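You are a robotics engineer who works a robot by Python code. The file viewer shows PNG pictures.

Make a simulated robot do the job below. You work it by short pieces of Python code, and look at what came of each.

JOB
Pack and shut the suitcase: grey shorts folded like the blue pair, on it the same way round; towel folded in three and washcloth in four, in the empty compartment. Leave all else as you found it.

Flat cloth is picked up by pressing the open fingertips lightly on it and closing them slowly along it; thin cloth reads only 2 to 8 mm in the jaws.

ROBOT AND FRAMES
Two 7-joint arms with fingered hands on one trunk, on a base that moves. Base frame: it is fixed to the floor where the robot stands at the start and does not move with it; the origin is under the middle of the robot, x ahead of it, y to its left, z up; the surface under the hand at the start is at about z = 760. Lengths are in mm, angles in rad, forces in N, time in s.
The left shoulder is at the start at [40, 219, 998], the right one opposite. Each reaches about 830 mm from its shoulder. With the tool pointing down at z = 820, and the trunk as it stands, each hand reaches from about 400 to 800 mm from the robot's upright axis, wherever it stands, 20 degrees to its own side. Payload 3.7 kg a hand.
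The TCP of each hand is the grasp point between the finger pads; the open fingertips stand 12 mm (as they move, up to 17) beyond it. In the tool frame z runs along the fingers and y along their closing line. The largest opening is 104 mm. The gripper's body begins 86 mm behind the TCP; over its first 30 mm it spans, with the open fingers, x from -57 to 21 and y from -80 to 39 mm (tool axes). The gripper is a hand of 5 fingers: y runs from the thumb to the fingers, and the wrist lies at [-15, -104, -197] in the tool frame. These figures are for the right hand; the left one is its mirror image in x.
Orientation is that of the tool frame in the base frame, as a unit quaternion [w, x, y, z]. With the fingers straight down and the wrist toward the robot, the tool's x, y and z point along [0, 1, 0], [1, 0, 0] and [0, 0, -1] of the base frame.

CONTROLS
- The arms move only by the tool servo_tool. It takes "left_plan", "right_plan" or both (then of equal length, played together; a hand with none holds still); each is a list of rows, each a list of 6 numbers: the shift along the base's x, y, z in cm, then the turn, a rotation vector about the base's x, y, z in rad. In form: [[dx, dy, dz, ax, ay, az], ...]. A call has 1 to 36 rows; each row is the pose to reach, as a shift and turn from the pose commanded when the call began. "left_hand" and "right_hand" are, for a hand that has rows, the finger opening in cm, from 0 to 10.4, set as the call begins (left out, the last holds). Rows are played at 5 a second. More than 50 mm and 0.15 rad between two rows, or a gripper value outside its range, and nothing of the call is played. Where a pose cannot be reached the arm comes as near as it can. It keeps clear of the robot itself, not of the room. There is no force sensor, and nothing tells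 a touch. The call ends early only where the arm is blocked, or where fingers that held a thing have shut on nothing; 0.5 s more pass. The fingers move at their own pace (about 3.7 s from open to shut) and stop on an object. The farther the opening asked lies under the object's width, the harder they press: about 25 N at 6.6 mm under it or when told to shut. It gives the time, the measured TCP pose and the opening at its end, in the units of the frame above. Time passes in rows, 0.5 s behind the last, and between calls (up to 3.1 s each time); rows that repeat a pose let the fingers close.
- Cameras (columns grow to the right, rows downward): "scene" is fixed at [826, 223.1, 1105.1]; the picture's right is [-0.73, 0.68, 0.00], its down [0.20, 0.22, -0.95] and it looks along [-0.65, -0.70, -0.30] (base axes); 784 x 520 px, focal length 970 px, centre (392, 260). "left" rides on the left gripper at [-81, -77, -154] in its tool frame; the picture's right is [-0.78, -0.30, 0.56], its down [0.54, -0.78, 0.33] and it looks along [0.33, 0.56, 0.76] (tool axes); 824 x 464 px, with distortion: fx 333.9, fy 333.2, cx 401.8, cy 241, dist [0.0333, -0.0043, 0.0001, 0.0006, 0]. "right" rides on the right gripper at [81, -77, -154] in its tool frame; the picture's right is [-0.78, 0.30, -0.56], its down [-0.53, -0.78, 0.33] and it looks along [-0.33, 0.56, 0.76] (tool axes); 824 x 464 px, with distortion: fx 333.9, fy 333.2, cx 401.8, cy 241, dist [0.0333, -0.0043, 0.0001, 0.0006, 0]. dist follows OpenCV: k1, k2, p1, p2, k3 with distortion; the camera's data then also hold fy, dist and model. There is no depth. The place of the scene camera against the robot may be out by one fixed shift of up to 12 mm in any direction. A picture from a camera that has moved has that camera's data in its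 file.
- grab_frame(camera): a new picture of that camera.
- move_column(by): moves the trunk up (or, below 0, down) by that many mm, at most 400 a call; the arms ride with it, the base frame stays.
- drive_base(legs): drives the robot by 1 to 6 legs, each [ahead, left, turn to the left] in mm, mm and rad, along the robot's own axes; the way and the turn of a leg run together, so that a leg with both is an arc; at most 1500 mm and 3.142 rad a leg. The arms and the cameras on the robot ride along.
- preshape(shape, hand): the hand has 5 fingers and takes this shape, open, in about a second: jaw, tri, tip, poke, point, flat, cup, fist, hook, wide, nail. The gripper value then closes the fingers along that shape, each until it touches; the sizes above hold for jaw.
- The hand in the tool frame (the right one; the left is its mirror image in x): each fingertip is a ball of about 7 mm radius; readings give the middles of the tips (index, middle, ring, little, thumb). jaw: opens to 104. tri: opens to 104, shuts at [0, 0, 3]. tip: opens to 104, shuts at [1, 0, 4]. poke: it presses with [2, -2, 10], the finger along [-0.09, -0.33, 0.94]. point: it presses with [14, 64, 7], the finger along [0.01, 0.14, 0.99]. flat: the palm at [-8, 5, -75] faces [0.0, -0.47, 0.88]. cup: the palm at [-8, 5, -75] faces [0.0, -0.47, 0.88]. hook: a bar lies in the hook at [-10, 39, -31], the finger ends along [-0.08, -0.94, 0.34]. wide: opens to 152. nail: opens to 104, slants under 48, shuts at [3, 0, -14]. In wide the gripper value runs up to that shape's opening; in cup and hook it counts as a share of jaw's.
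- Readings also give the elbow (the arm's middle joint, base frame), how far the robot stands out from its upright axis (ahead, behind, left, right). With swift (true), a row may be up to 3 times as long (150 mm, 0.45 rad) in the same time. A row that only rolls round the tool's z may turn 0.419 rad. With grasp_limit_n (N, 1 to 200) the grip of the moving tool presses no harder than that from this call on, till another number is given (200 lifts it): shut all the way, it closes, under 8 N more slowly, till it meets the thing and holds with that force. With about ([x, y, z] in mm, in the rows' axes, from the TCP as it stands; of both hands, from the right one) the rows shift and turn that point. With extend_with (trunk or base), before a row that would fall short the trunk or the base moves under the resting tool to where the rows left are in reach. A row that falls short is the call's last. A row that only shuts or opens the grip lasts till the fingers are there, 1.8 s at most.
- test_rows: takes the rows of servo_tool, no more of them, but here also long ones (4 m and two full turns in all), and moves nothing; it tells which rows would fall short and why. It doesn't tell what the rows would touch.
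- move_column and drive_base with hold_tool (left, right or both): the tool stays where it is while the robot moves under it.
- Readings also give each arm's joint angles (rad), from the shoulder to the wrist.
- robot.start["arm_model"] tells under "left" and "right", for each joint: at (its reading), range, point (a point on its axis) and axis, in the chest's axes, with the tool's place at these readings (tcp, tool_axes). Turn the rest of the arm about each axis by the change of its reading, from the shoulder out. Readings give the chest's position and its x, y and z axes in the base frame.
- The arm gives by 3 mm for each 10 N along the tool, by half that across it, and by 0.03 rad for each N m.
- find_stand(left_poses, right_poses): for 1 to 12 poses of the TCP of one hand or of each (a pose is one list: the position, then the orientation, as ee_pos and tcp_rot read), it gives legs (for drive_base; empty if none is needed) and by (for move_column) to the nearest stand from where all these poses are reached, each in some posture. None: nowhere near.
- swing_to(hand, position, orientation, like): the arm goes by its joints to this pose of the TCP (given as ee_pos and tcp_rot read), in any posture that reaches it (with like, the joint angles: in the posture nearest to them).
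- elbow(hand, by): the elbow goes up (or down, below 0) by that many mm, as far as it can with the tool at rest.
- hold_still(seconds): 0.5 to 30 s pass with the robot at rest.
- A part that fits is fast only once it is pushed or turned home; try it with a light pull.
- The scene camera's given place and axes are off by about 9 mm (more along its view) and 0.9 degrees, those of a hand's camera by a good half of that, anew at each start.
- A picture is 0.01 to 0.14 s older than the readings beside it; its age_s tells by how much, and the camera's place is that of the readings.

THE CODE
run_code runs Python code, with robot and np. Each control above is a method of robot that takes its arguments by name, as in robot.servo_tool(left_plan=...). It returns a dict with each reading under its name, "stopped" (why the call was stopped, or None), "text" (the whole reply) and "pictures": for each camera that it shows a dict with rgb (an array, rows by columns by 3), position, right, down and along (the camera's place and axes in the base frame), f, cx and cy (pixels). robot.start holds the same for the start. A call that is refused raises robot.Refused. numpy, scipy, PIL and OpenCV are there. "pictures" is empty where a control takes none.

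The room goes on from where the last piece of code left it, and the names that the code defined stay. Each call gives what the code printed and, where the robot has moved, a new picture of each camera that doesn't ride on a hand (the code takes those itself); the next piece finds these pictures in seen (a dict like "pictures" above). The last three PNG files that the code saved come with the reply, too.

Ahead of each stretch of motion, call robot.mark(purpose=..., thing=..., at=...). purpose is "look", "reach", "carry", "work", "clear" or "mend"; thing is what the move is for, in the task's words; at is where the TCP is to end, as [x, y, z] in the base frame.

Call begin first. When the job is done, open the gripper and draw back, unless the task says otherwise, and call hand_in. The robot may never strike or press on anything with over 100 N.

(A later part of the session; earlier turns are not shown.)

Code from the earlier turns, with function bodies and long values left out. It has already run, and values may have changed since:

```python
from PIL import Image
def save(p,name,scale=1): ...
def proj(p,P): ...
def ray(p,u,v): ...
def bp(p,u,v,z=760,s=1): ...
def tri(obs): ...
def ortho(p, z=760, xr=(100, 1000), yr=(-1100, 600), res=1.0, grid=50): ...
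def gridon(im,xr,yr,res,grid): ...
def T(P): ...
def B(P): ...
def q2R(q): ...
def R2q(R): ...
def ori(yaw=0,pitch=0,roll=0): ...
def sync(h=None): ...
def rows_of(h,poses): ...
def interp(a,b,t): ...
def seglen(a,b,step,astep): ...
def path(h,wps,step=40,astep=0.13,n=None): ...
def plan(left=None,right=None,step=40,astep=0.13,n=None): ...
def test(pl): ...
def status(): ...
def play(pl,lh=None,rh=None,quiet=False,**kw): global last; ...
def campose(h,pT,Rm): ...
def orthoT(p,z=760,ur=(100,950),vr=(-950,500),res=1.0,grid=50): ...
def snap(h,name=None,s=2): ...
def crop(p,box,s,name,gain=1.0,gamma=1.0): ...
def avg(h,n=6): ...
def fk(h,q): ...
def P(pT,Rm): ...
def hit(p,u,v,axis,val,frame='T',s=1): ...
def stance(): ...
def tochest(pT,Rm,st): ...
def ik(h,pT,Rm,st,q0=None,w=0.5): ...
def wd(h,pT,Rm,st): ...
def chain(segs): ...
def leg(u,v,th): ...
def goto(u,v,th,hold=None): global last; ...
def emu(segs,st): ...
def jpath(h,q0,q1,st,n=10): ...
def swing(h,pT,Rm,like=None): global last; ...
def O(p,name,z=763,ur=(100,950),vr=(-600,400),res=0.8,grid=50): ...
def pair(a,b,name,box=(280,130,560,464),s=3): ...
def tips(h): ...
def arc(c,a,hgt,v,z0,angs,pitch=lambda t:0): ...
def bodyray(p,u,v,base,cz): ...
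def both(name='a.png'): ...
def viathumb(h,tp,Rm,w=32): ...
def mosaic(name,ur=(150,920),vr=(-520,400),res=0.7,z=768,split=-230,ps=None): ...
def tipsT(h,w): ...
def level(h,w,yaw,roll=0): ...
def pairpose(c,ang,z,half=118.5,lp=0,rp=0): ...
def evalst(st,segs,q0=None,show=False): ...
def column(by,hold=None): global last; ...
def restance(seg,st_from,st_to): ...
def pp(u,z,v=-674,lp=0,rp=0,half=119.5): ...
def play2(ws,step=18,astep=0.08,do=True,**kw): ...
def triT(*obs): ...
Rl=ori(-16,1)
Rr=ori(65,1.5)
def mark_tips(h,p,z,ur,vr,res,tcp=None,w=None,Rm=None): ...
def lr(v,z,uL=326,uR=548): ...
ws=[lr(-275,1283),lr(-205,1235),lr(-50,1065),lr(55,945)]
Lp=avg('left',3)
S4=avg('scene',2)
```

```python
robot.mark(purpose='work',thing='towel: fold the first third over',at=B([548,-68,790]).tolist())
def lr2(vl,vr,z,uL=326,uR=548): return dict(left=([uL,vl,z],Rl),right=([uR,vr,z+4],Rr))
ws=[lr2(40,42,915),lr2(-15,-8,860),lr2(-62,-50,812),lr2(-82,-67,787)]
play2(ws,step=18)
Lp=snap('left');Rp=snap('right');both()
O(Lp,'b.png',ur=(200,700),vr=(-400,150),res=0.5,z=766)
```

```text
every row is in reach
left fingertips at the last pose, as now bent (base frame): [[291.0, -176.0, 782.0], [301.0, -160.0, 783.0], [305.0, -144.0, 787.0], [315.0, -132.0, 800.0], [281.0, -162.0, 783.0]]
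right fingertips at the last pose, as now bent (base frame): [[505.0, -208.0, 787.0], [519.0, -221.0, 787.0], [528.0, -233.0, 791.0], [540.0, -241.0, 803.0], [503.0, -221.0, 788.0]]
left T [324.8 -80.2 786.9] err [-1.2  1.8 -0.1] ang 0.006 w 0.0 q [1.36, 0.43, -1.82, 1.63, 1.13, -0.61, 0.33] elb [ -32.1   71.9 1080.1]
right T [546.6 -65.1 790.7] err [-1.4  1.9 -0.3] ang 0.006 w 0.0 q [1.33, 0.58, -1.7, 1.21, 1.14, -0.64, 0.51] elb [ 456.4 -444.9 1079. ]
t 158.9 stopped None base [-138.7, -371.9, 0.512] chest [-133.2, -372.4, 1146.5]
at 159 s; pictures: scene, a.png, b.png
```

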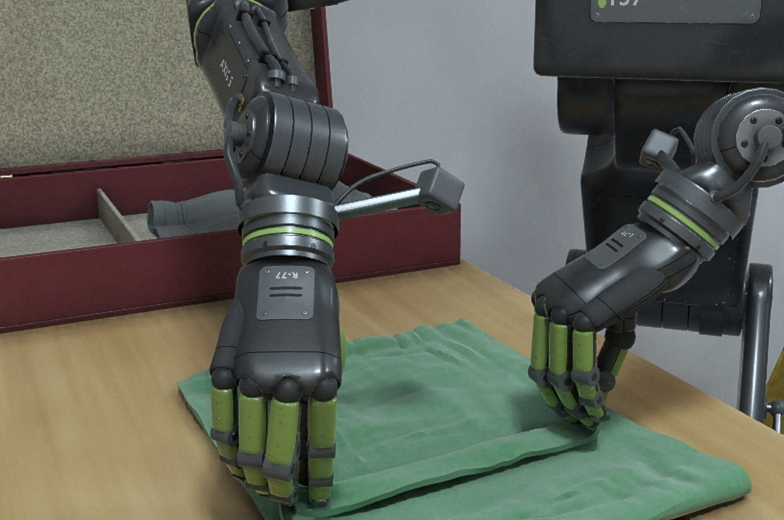

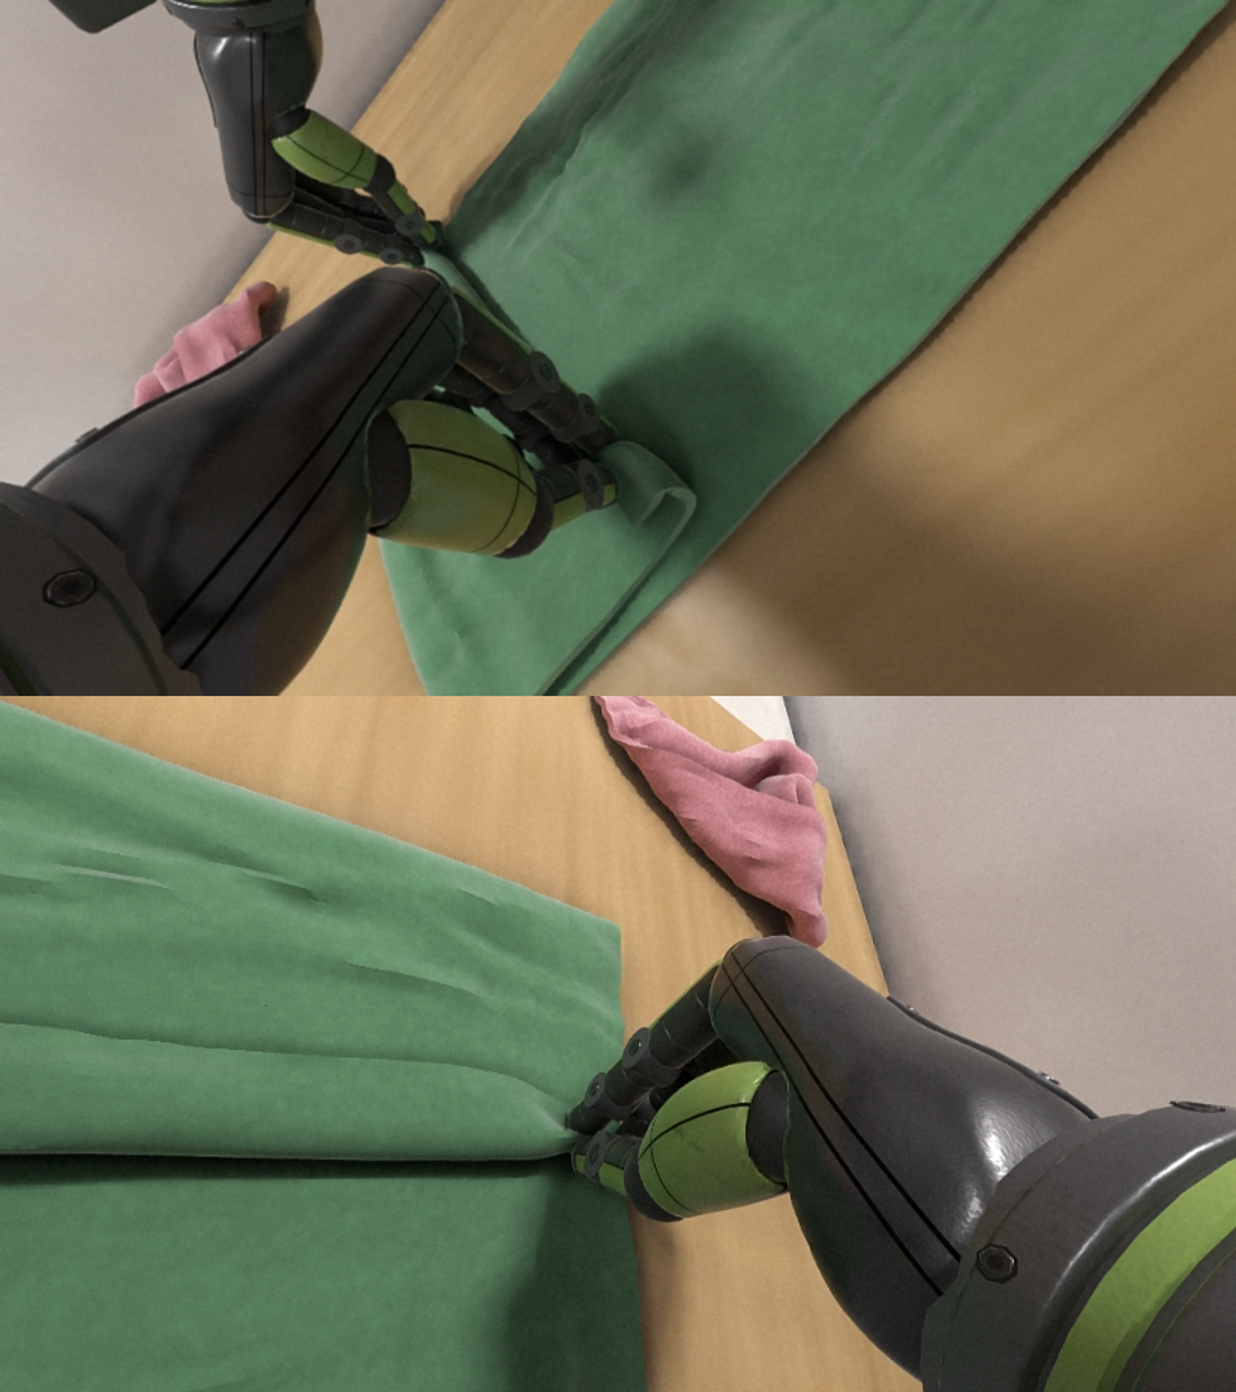

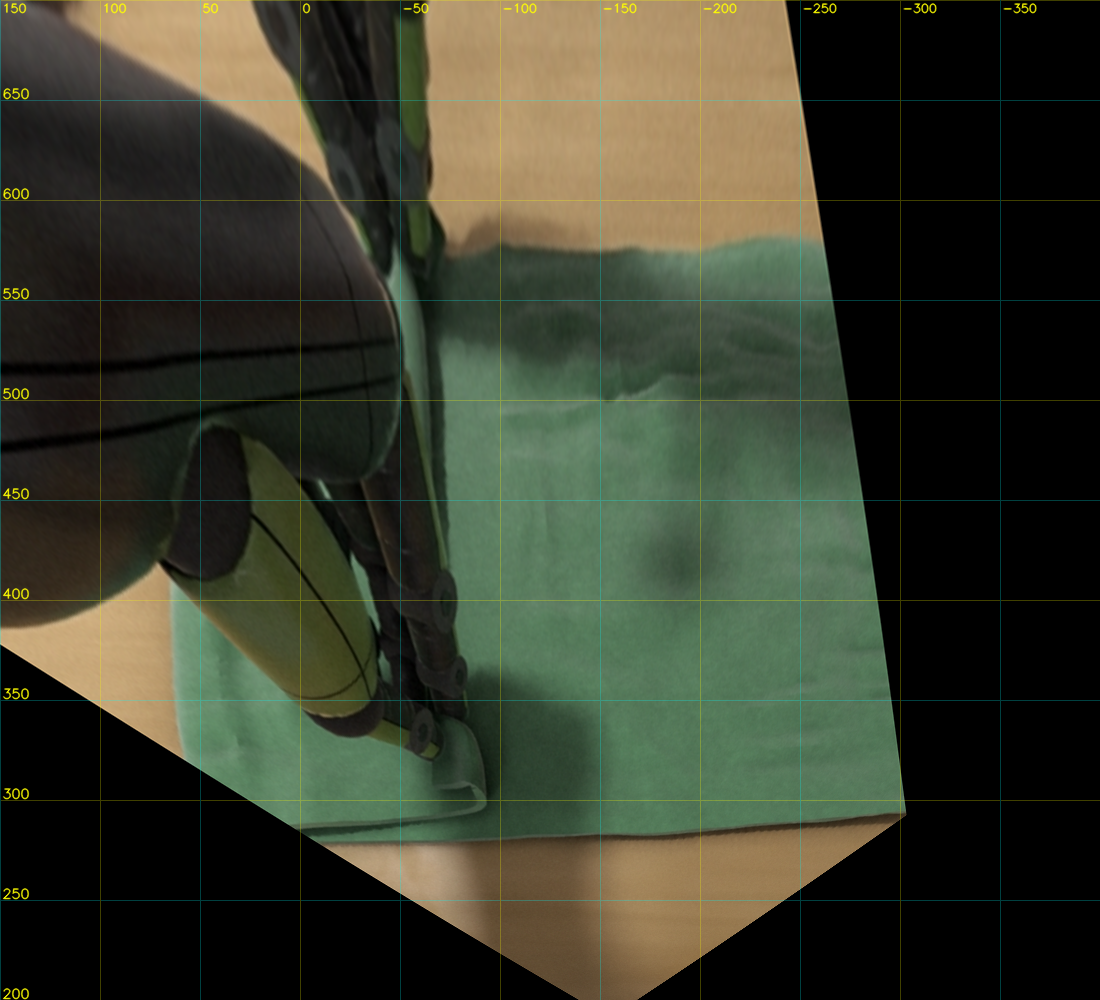

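```python
robot.mark(purpose='clear',thing='towel',at=B([556,-270,860]).tolist())
pl={'left':[(B([326-2*i/6,-82,787+2*i/6]),Rl) for i in range(1,7)],'right':[(B([548,-67-6*i/6,791+2*i/6]),Rr) for i in range(1,7)]}
play(pl,lh=35,rh=35,quiet=True)
ws=[dict(left=([323,-110,793],Rl),right=([548,-115,796],Rr)),dict(left=([322,-135,825],Rl),right=([548,-140,828],Rr))]
play2(ws,step=12,quiet=True)
robot.mark(purpose='reach',thing='towel: the other two corners',at=B([556,-265,775]).tolist())
RlA=ori(45,1);RrA=ori(115,1.5)
ws=[dict(left=([318,-280,890],RlA),right=([556,-270,890],RrA))]
play2(ws,step=30,astep=0.12)
Lp=avg('left',2);Rp=avg('right',2);both()
Image.fromarray(np.hstack([mark_tips('left',Lp,764,(230,650),(-350,100),0.55),mark_tips('right',Rp,764,(230,650),(-350,100),0.55)])).save('b.png')
```

```text
every row is in reach
left fingertips at the last pose, as now bent (base frame): [[287.0, -233.0, 823.0], [297.0, -220.0, 823.0], [303.0, -205.0, 826.0], [313.0, -193.0, 838.0], [254.0, -207.0, 823.0]]
right fingertips at the last pose, as now bent (base frame): [[498.0, -263.0, 825.0], [511.0, -274.0, 825.0], [524.0, -284.0, 829.0], [537.0, -293.0, 841.0], [471.0, -304.0, 824.0]]
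every row is in reach
left fingertips at the last pose, as now bent (base frame): [[252.0, -349.0, 887.0], [244.0, -334.0, 887.0], [237.0, -320.0, 891.0], [230.0, -305.0, 903.0], [206.0, -367.0, 887.0]]
right fingertips at the last pose, as now bent (base frame): [[449.0, -389.0, 887.0], [466.0, -386.0, 887.0], [482.0, -383.0, 891.0], [497.0, -379.0, 903.0], [462.0, -436.0, 886.0]]
left T [ 316.9 -278.2  890.5] err [-1.1  1.8  0.5] ang 0.005 w 32.8 q [1.29, -0.23, -1.6, 1.82, 0.68, -1.93, 1.89] elb [ 116.6  -72.6 1062.1]
right T [ 554.2 -268.1  890.3] err [-1.8  1.9  0.3] ang 0.005 w 35.1 q [1.37, 1.13, -1.48, 1.43, 2.08, -1.09, -1.09] elb [ 459.7 -611.5 1118.1]
t 165.1 stopped None base [-138.7, -371.9, 0.512] chest [-133.1, -374.5, 1146.3]
at 165 s; pictures: scene, a.png, b.png
```

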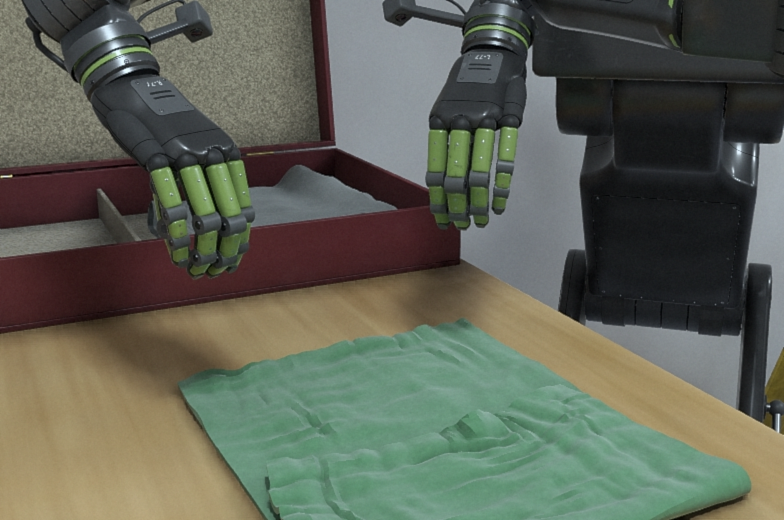

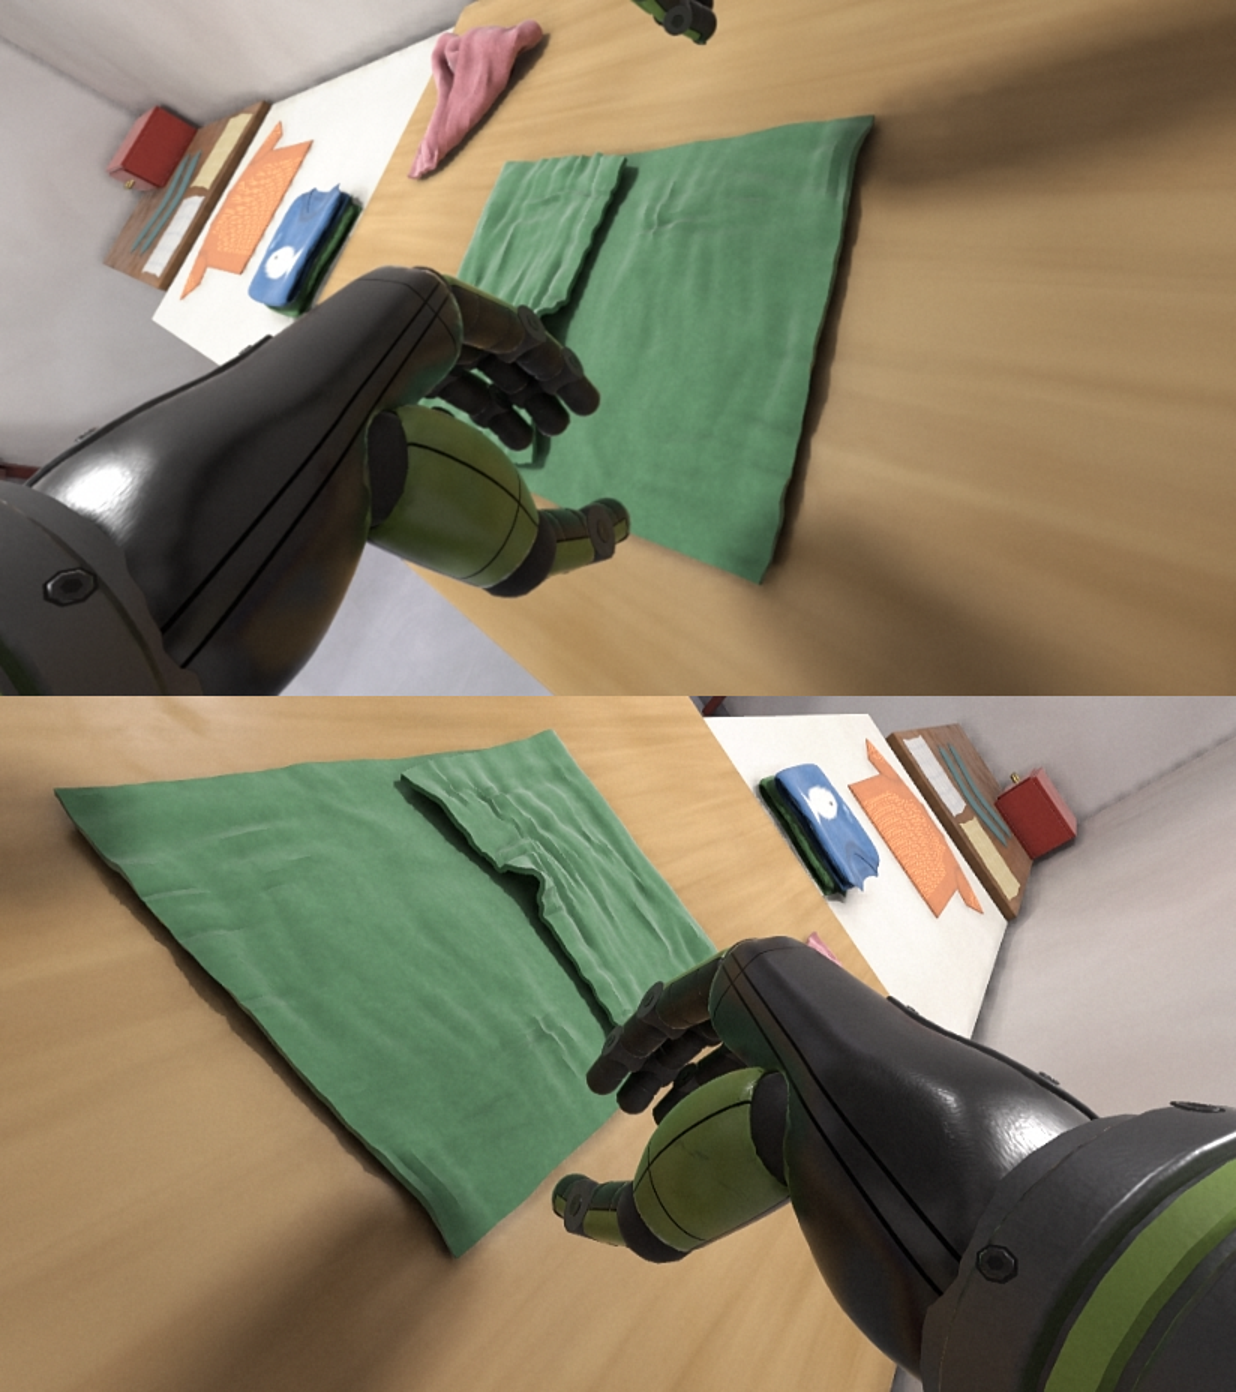

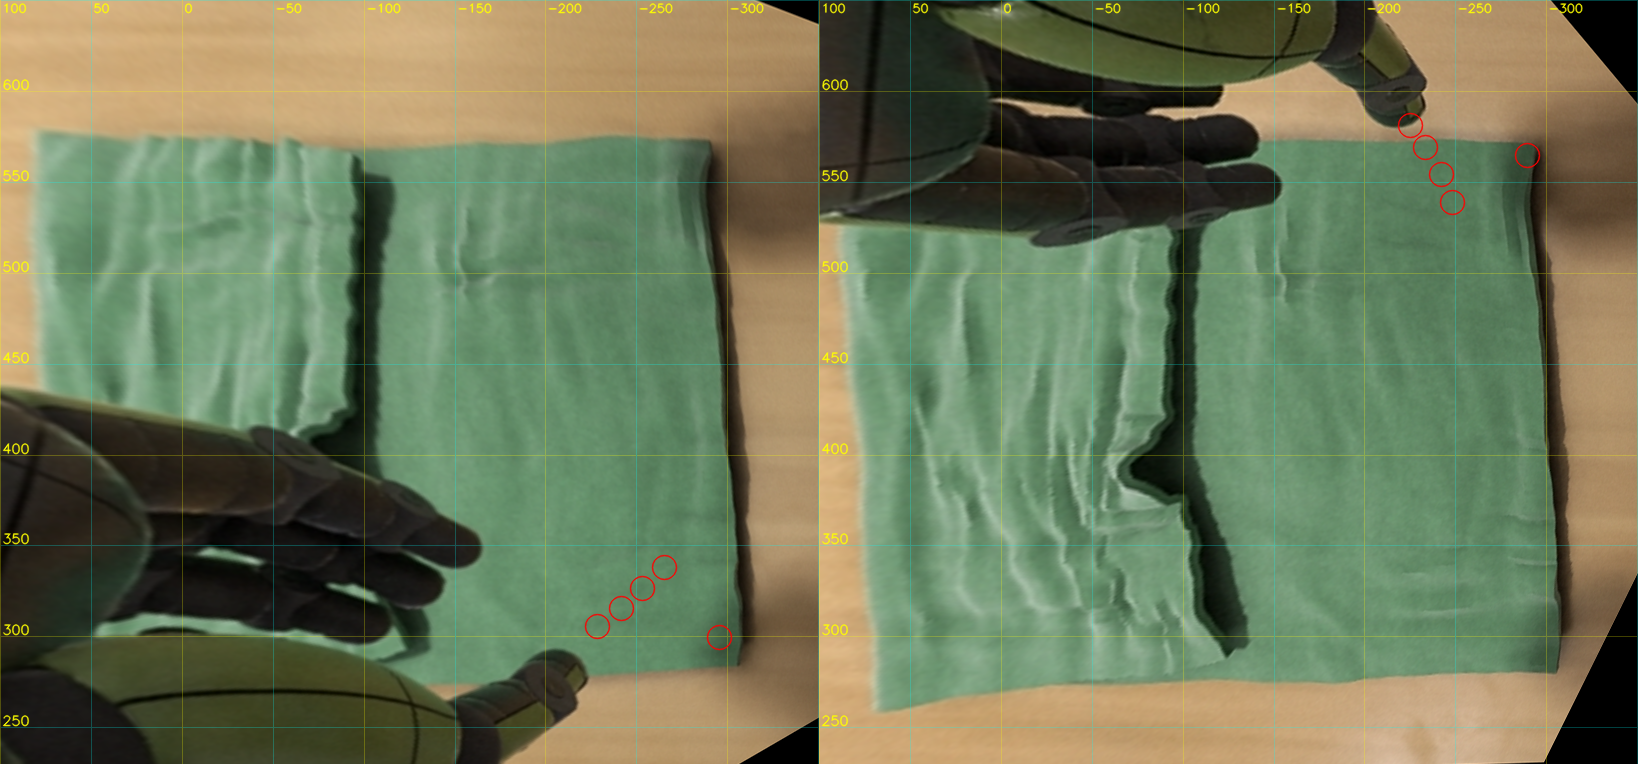

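```python
def closing(h,p,Rm,z,w,frac=1.0,n=8):
    "rows that keep the fingers (frac=1) or the thumb (frac=-1) still while closing from w"
    d=T(Rm[:,1]);d[2]=0;k=max(1,int(round(w/28*5)))
    return [(B(np.array([p[0],p[1],z])+d*frac*w/2*min(1,(i+1)/k)),Rm) for i in range(n)]
pL=[311,-282];pR=[556,-264]
pl={'left':[(B(pL+[z]),RlA) for z in(862,832,805,787,776,768)],'right':[(B(pR+[z]),RrA) for z in(863,834,808,791,780,773)]}
play(pl)
Lp=snap('left');Rp=snap('right');pair(Lp,Rp,'b.png',s=2)
robot.mark(purpose='work',thing='towel: fold the last third over',at=B([546,10,795]).tolist())
pl={'left':closing('left',pL,RlA,767.5,33,0.9),'right':closing('right',pR,RrA,773,35,0.9)}
play(pl,lh=0,rh=0)
def arcv(u,c,a,hgt,z0,Rm,angs): return [([u,c-a*np.cos(np.radians(t)),z0+hgt*np.sin(np.radians(t))],Rm) for t in angs]
pl=plan(left=arcv(322,-130,140,112,775,RlA,[12,30,50,70,90]),right=arcv(548,-118,132,112,779,RrA,[12,30,50,70,90]),step=20)
test(pl);play(pl)
Lp=snap('left');Rp=snap('right');both()
```

```text
left T [ 309.3 -281.2  771.3] err [-1.7  0.8  3.3] ang 0.005 w 33.3 q [0.9, -0.17, -1.68, 1.68, 0.26, -1.82, 1.75] elb [ 68.3 -95.8 953. ]
right T [ 554.8 -262.1  777.5] err [-1.2  1.9  4.5] ang 0.008 w 35.7 q [1.18, 1.01, -1.54, 1.26, 2.15, -0.91, -1.3] elb [ 459.9 -583.3 1076.1]
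t 166.8 stopped None base [-138.7, -372.0, 0.512] chest [-135.9, -375.1, 1146.1]
left T [ 320.4 -270.2  770.6] err [-1.1  1.3  3.1] ang 0.003 w 0.0 q [0.86, -0.16, -1.62, 1.65, 0.21, -1.79, 1.67] elb [ 61.5 -97.6 944.9]
right T [ 548.8 -246.8  778.3] err [-0.6  2.9  5.3] ang 0.007 w 0.0 q [1.18, 0.98, -1.54, 1.26, 2.13, -0.9, -1.27] elb [ 461.5 -574.4 1075. ]
t 168.9 stopped None base [-138.7, -371.9, 0.512] chest [-135.5, -374.6, 1146.8]
every row is in reach
left fingertips at the last pose, as now bent (base frame): [[276.0, -218.0, 884.0], [269.0, -202.0, 884.0], [259.0, -189.0, 887.0], [254.0, -174.0, 899.0], [273.0, -210.0, 887.0]]
right fingertips at the last pose, as now bent (base frame): [[488.0, -262.0, 887.0], [503.0, -258.0, 887.0], [521.0, -260.0, 891.0], [535.0, -255.0, 903.0], [495.0, -277.0, 887.0]]
left T [ 321.  -127.7  887.2] err [-1.   2.3  0.2] ang 0.002 w 0.0 q [1.28, 0.16, -1.5, 1.89, 0.64, -1.73, 1.6] elb [  36.7   24.2 1058. ]
right T [ 547.5 -116.1  891.6] err [-0.5  1.9  0.6] ang 0.002 w 0.0 q [1.43, 0.67, -1.5, 1.04, 2.04, -1.09, -1.02] elb [ 467.1 -468.8 1112.1]
t 171.7 stopped None base [-138.7, -371.9, 0.512] chest [-133.0, -372.7, 1146.0]
at 172 s; pictures: scene, b.png, a.png
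```

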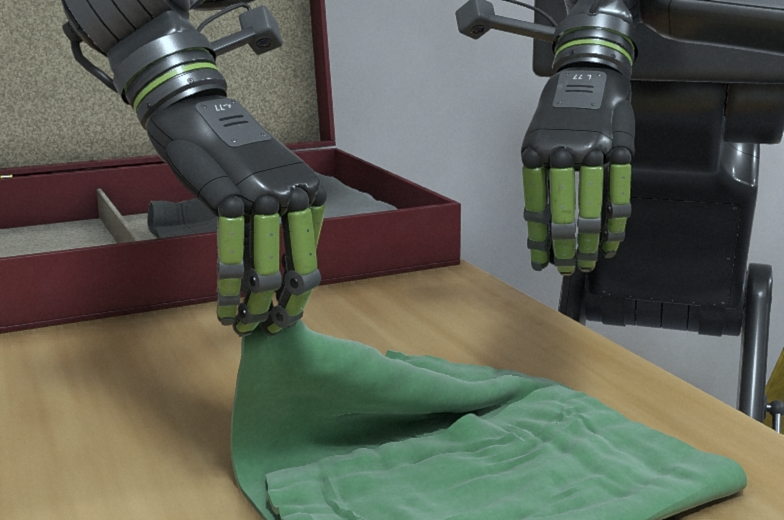

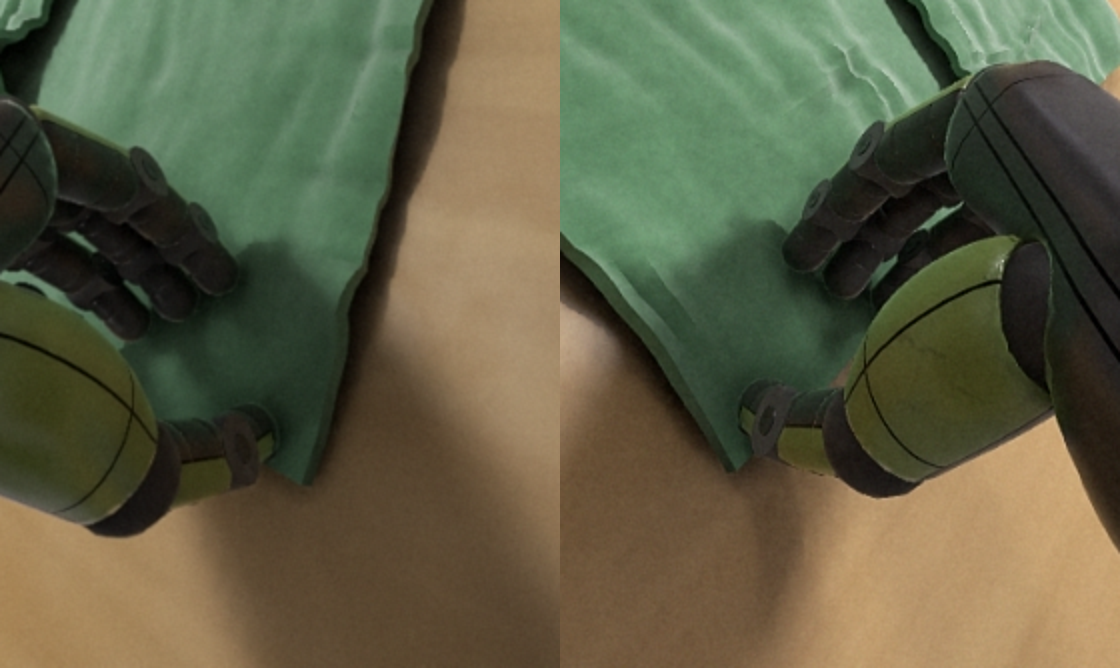

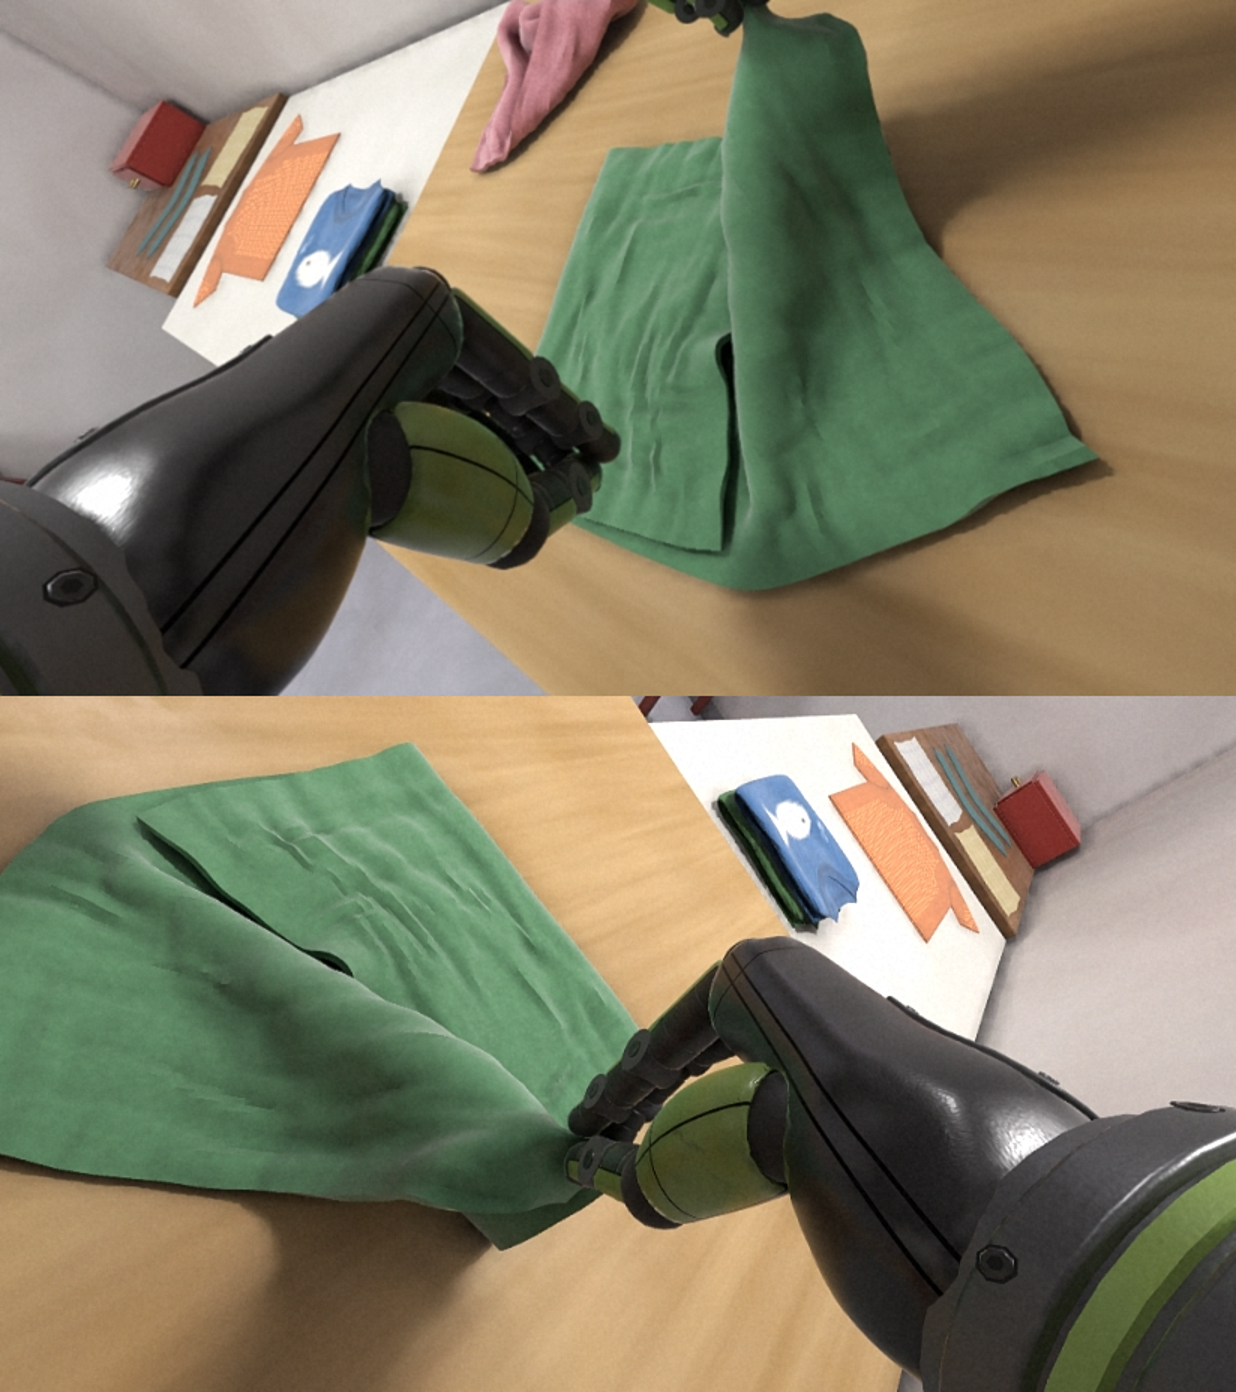

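```python
Lp=avg('left',3);O(Lp,'a.png',ur=(220,620),vr=(-380,20),res=0.4,z=764)
crop(Lp,(600,200,800,380),5,'b.png',gain=1.4)
```

```text
at 172 s; pictures: a.png, b.png
```

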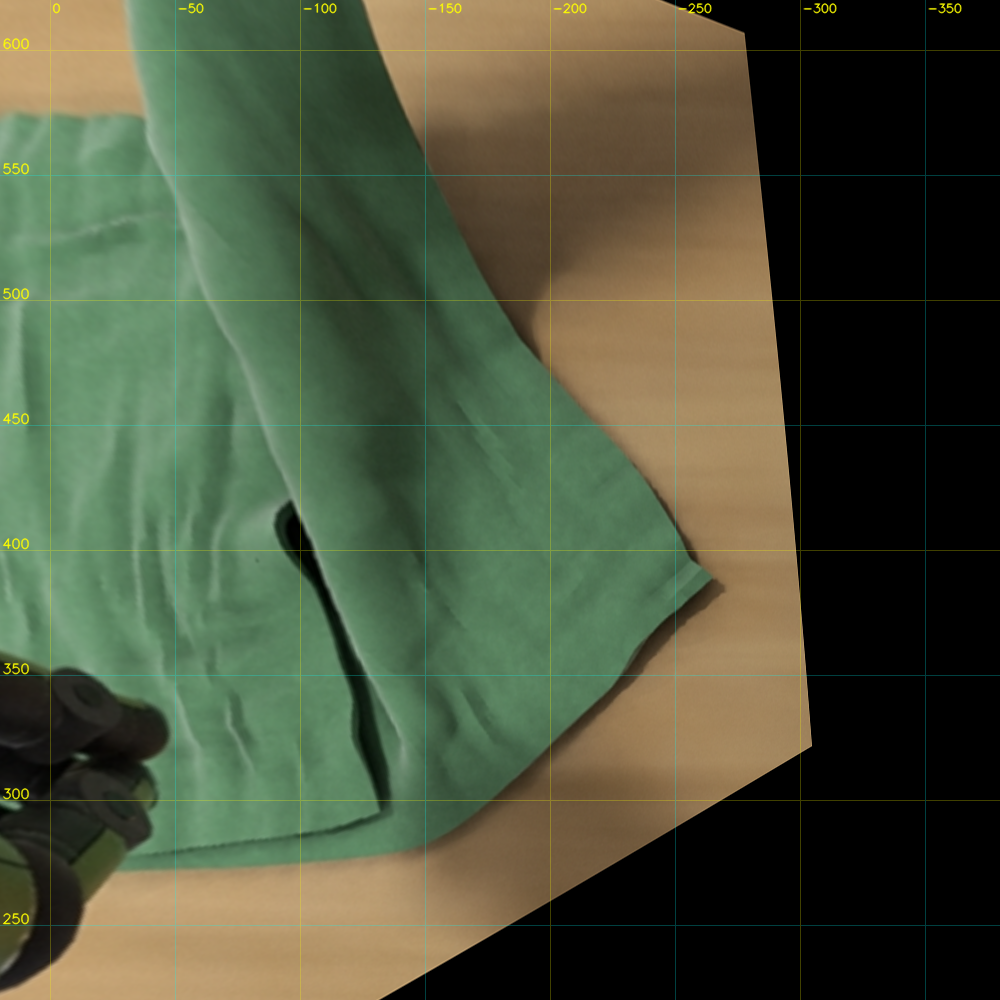

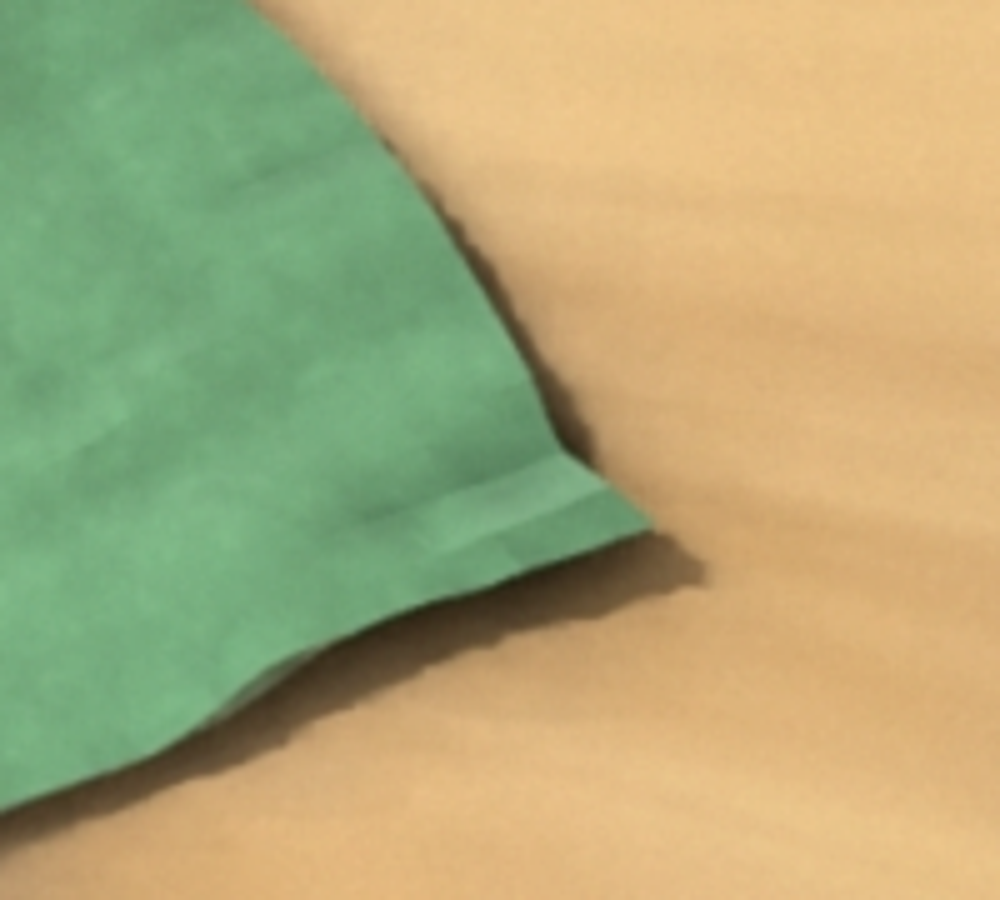

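```python
robot.mark(purpose='mend',thing='towel: grip the near corner again',at=B([397,-224,770]).tolist())
RlB=ori(70,1);pL=[397,-224]
pl=plan(left=[([380,-215,860],ori(63,1)),(pL+[815],RlB)],step=22,astep=0.09)
pl['left']+=[(B(pL+[z]),RlB) for z in(795,781,772,767)]
r=test(pl)
if 'every' in r['text']:
    play(pl,lh=46)
    Lp=snap('left');crop(Lp,(280,180,560,440),3,'b.png',gain=1.5)
    pl={'left':closing('left',pL,RlB,766.5,46,0.3,n=10)}
    e=T(pl['left'][-1][0])
    pl['left']+=[(B(e+d),RlB) for d in([0,0,12],[-3,3,26],[-8,8,42])]
    play(pl,lh=0);print(tips('left'))
    Lp=snap('left');Rp=snap('right');both()
```

```text
left hand would fall short: row 10, 11, 12 (row 10: the arm would meet the robot's body; short by 11.0 mm and 0.0 rad; the last pose is in reach with the trunk moved by -50.0 mm; with extend_with the robot looks for a place from which the rows are in reach)
left fingertips at the last pose, as now bent (base frame): [[326.0, -327.0, 763.0], [312.0, -313.0, 763.0], [300.0, -304.0, 767.0], [288.0, -294.0, 779.0], [314.0, -326.0, 766.0]]
at 172 s; pictures: scene
```

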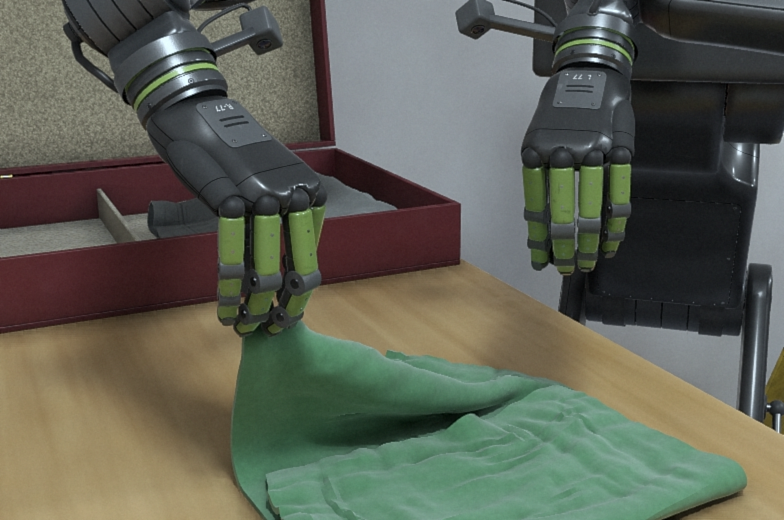

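```python
column(-80,'both')
RlB=ori(66,1);pL=[399,-225]
pl=plan(left=[([380,-215,860],ori(61,1)),(pL+[815],RlB)],step=22,astep=0.09)
pl['left']+=[(B(pL+[z]),RlB) for z in(795,781,772,767)]
r=test(pl)
if 'every' in r['text']:
    play(pl,lh=46)
    Lp=snap('left');crop(Lp,(280,180,560,440),3,'b.png',gain=1.5)
    pl={'left':closing('left',pL,RlB,766.5,46,0.3,n=10)}
    e=T(pl['left'][-1][0])
    pl['left']+=[(B(e+d),RlB) for d in([0,0,12],[-3,3,26],[-8,8,42])]
    play(pl,lh=0);print(tips('left'))
    Lp=snap('left');Rp=snap('right');both()
```

```text
left T [ 320.8 -128.9  887.5] err [0. 0. 0.] ang 0.000 w 0.0 q [1.41, 0.14, -1.36, 1.91, 0.8, -1.85, 1.56] elb [  48.7   26.4 1020.9]
right T [ 547.4 -116.7  892.3] err [0. 0. 0.] ang 0.000 w 0.0 q [1.58, 0.68, -1.51, 1.06, 2.07, -1.2, -0.94] elb [ 468.8 -470.5 1071. ]
t 173.8 stopped None base [-138.7, -371.9, 0.512] chest [-133.7, -373.6, 1066.5]
every row is in reach
left fingertips at the last pose, as now bent (base frame): [[327.0, -331.0, 764.0], [315.0, -317.0, 763.0], [304.0, -306.0, 767.0], [293.0, -294.0, 779.0], [316.0, -329.0, 766.0]]
left T [ 399.8 -224.7  771.6] err [0.8 0.3 4.6] ang 0.003 w 45.8 q [1.32, -0.36, -1.66, 1.27, 0.74, -1.78, 1.97] elb [ 136.2 -107.6  993. ]
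right T [ 546.7 -117.1  891.2] err [-0.7 -0.4 -1.1] ang 0.000 w 0.0 q [1.58, 0.68, -1.51, 1.05, 2.07, -1.2, -0.94] elb [ 469.5 -469.1 1071. ]
t 176.6 stopped None base [-138.7, -371.9, 0.512] chest [-134.4, -374.4, 1066.0]
left T [ 394.  -209.8  808.3] err [ 0.2  0.9 -0.2] ang 0.004 w 0.0 q [1.38, -0.31, -1.59, 1.36, 0.77, -1.85, 1.94] elb [ 131.8  -88.9 1009. ]
right T [ 547.4 -116.8  891.2] err [-0.1 -0.1 -1.1] ang 0.000 w 0.0 q [1.58, 0.68, -1.51, 1.06, 2.07, -1.2, -0.93] elb [ 468.5 -470.4 1071. ]
t 179.8 stopped None base [-138.7, -371.9, 0.512] chest [-133.2, -374.1, 1066.1]
[[ 400.3 -211.9  805.6]
 [ 386.  -208.   804. ]
 [ 368.1 -198.   808.6]
 [ 355.7 -191.5  820.1]
 [ 390.6 -223.7  805.5]]
at 180 s; pictures: scene, b.png, a.png
```

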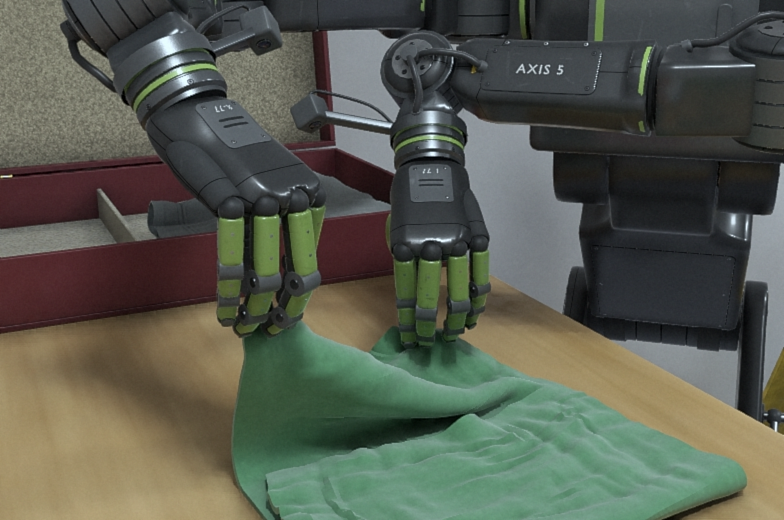

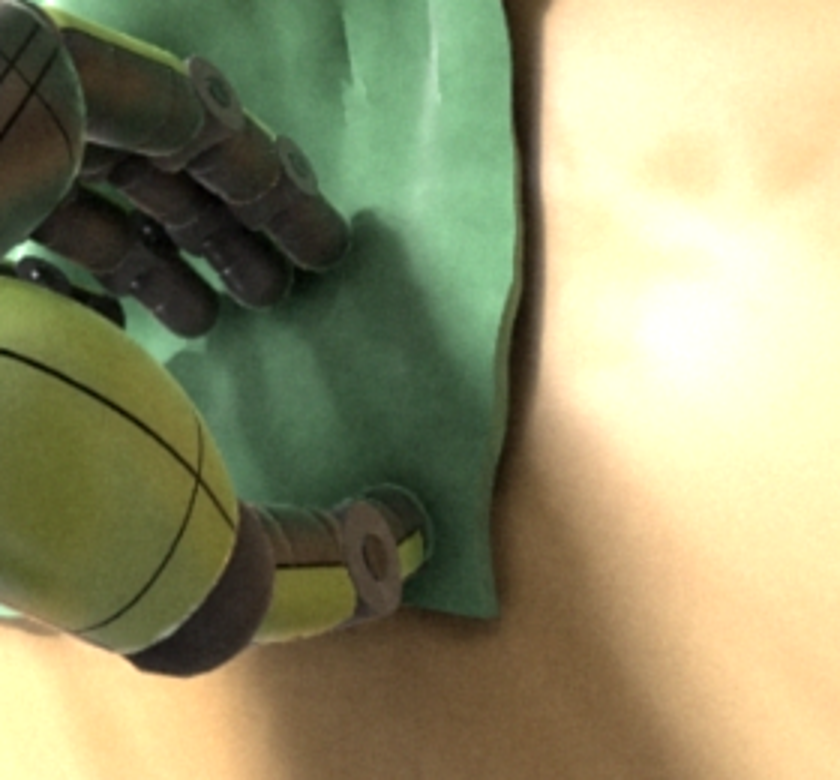

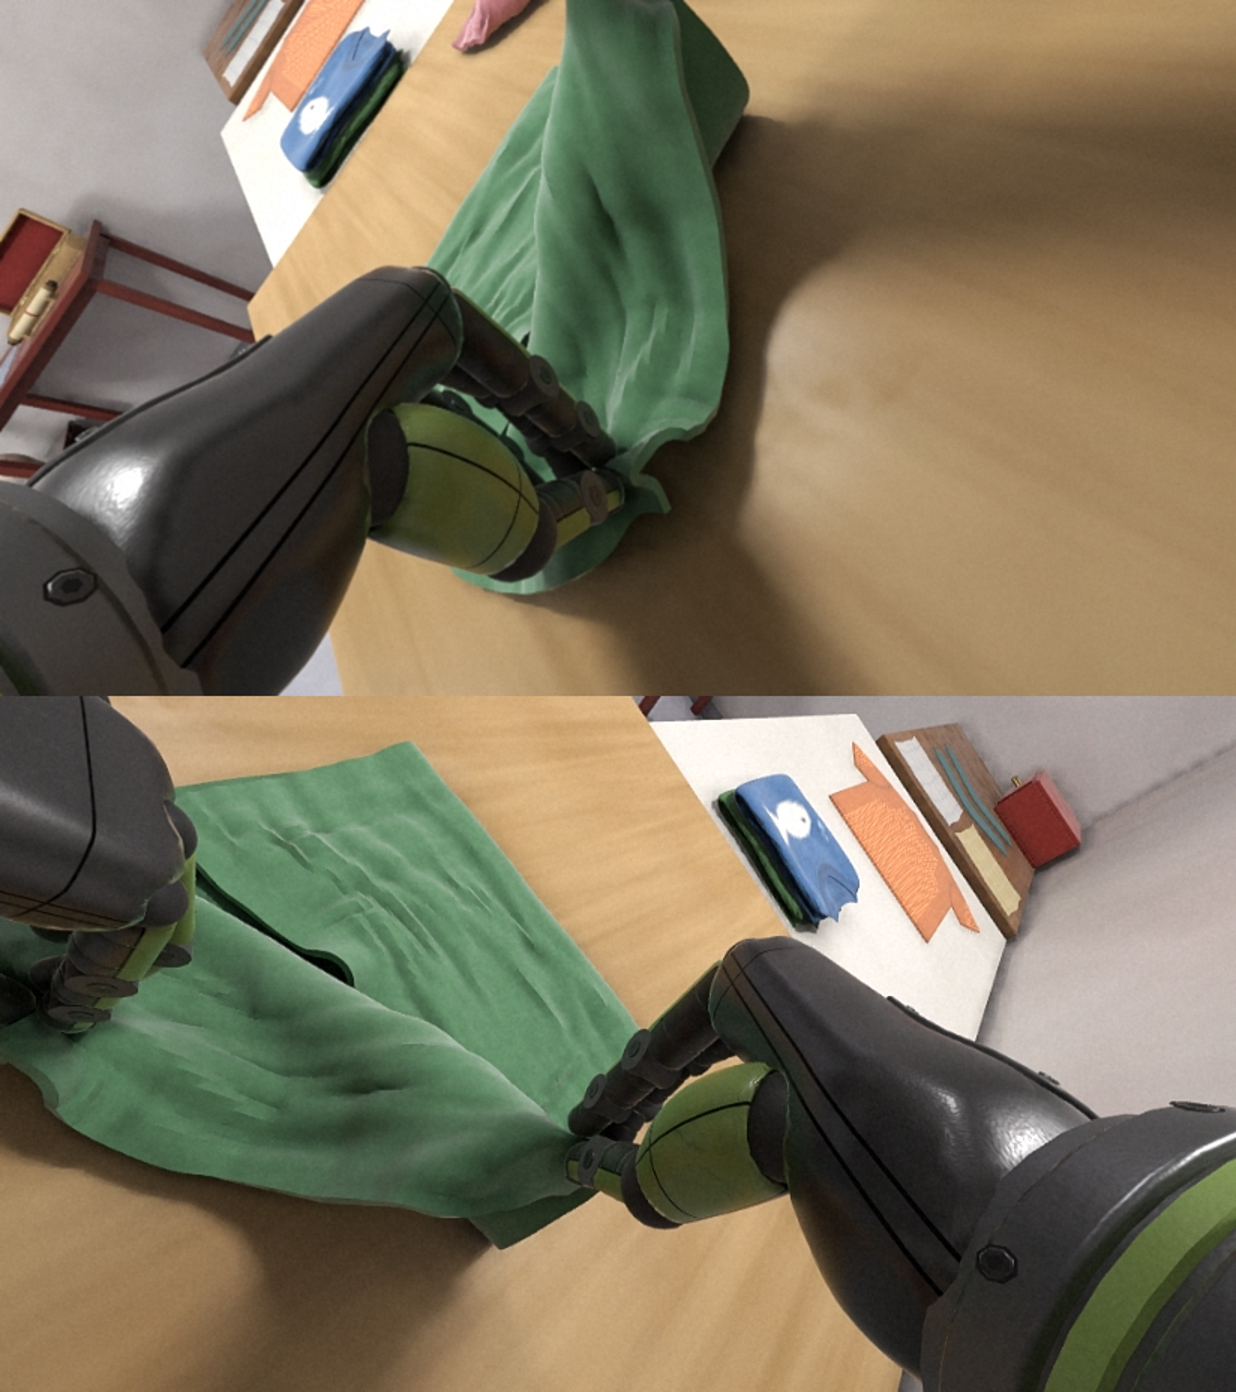

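```python
robot.mark(purpose='work',thing='towel: fold the last third over',at=B([546,10,800]).tolist())
RlC=ori(32,1)
pl=plan(left=[([360,-175,865],ori(48,1)),([339,-128,893],RlC)],step=20,astep=0.1);test(pl);play(pl,quiet=True)
pl=plan(left=arcv(339,-128,146,115,778,RlC,[105,120,138,155,170]),right=arcv(548,-118,130,110,782,RrA,[105,120,138,155,170]),step=18)
r=test(pl)
if 'every' in r['text']: play(pl)
Lp=snap('left');Rp=snap('right');both()
mosaic('b.png',ur=(220,650),vr=(-250,150),res=0.45,z=772,split=150)
```

```text
every row is in reach
left fingertips at the last pose, as now bent (base frame): [[293.0, -222.0, 890.0], [288.0, -208.0, 889.0], [283.0, -190.0, 893.0], [280.0, -175.0, 905.0], [277.0, -222.0, 890.0]]
right hand would fall short: row 8, 9, 10, 11 (row 8: joint 4 at its end (1 is at the shoulder); short by 8.0 mm and 0.0 rad; no clear posture reaches the last pose from here; it does with the base 100.0 mm ahead and 0.0 to the left; it does with the tool turned by [0.419, -0.314, -0.017] rad about the base axes; with extend_with the robot looks for a place from which the rows are in reach)
left fingertips at the last pose, as now bent (base frame): [[333.0, -84.0, 795.0], [327.0, -70.0, 794.0], [323.0, -51.0, 798.0], [320.0, -37.0, 810.0], [317.0, -85.0, 795.0]]
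right fingertips at the last pose, as now bent (base frame): [[522.0, -140.0, 796.0], [537.0, -135.0, 795.0], [557.0, -139.0, 800.0], [571.0, -134.0, 812.0], [530.0, -154.0, 797.0]]
at 182 s; pictures: scene, a.png, b.png
```

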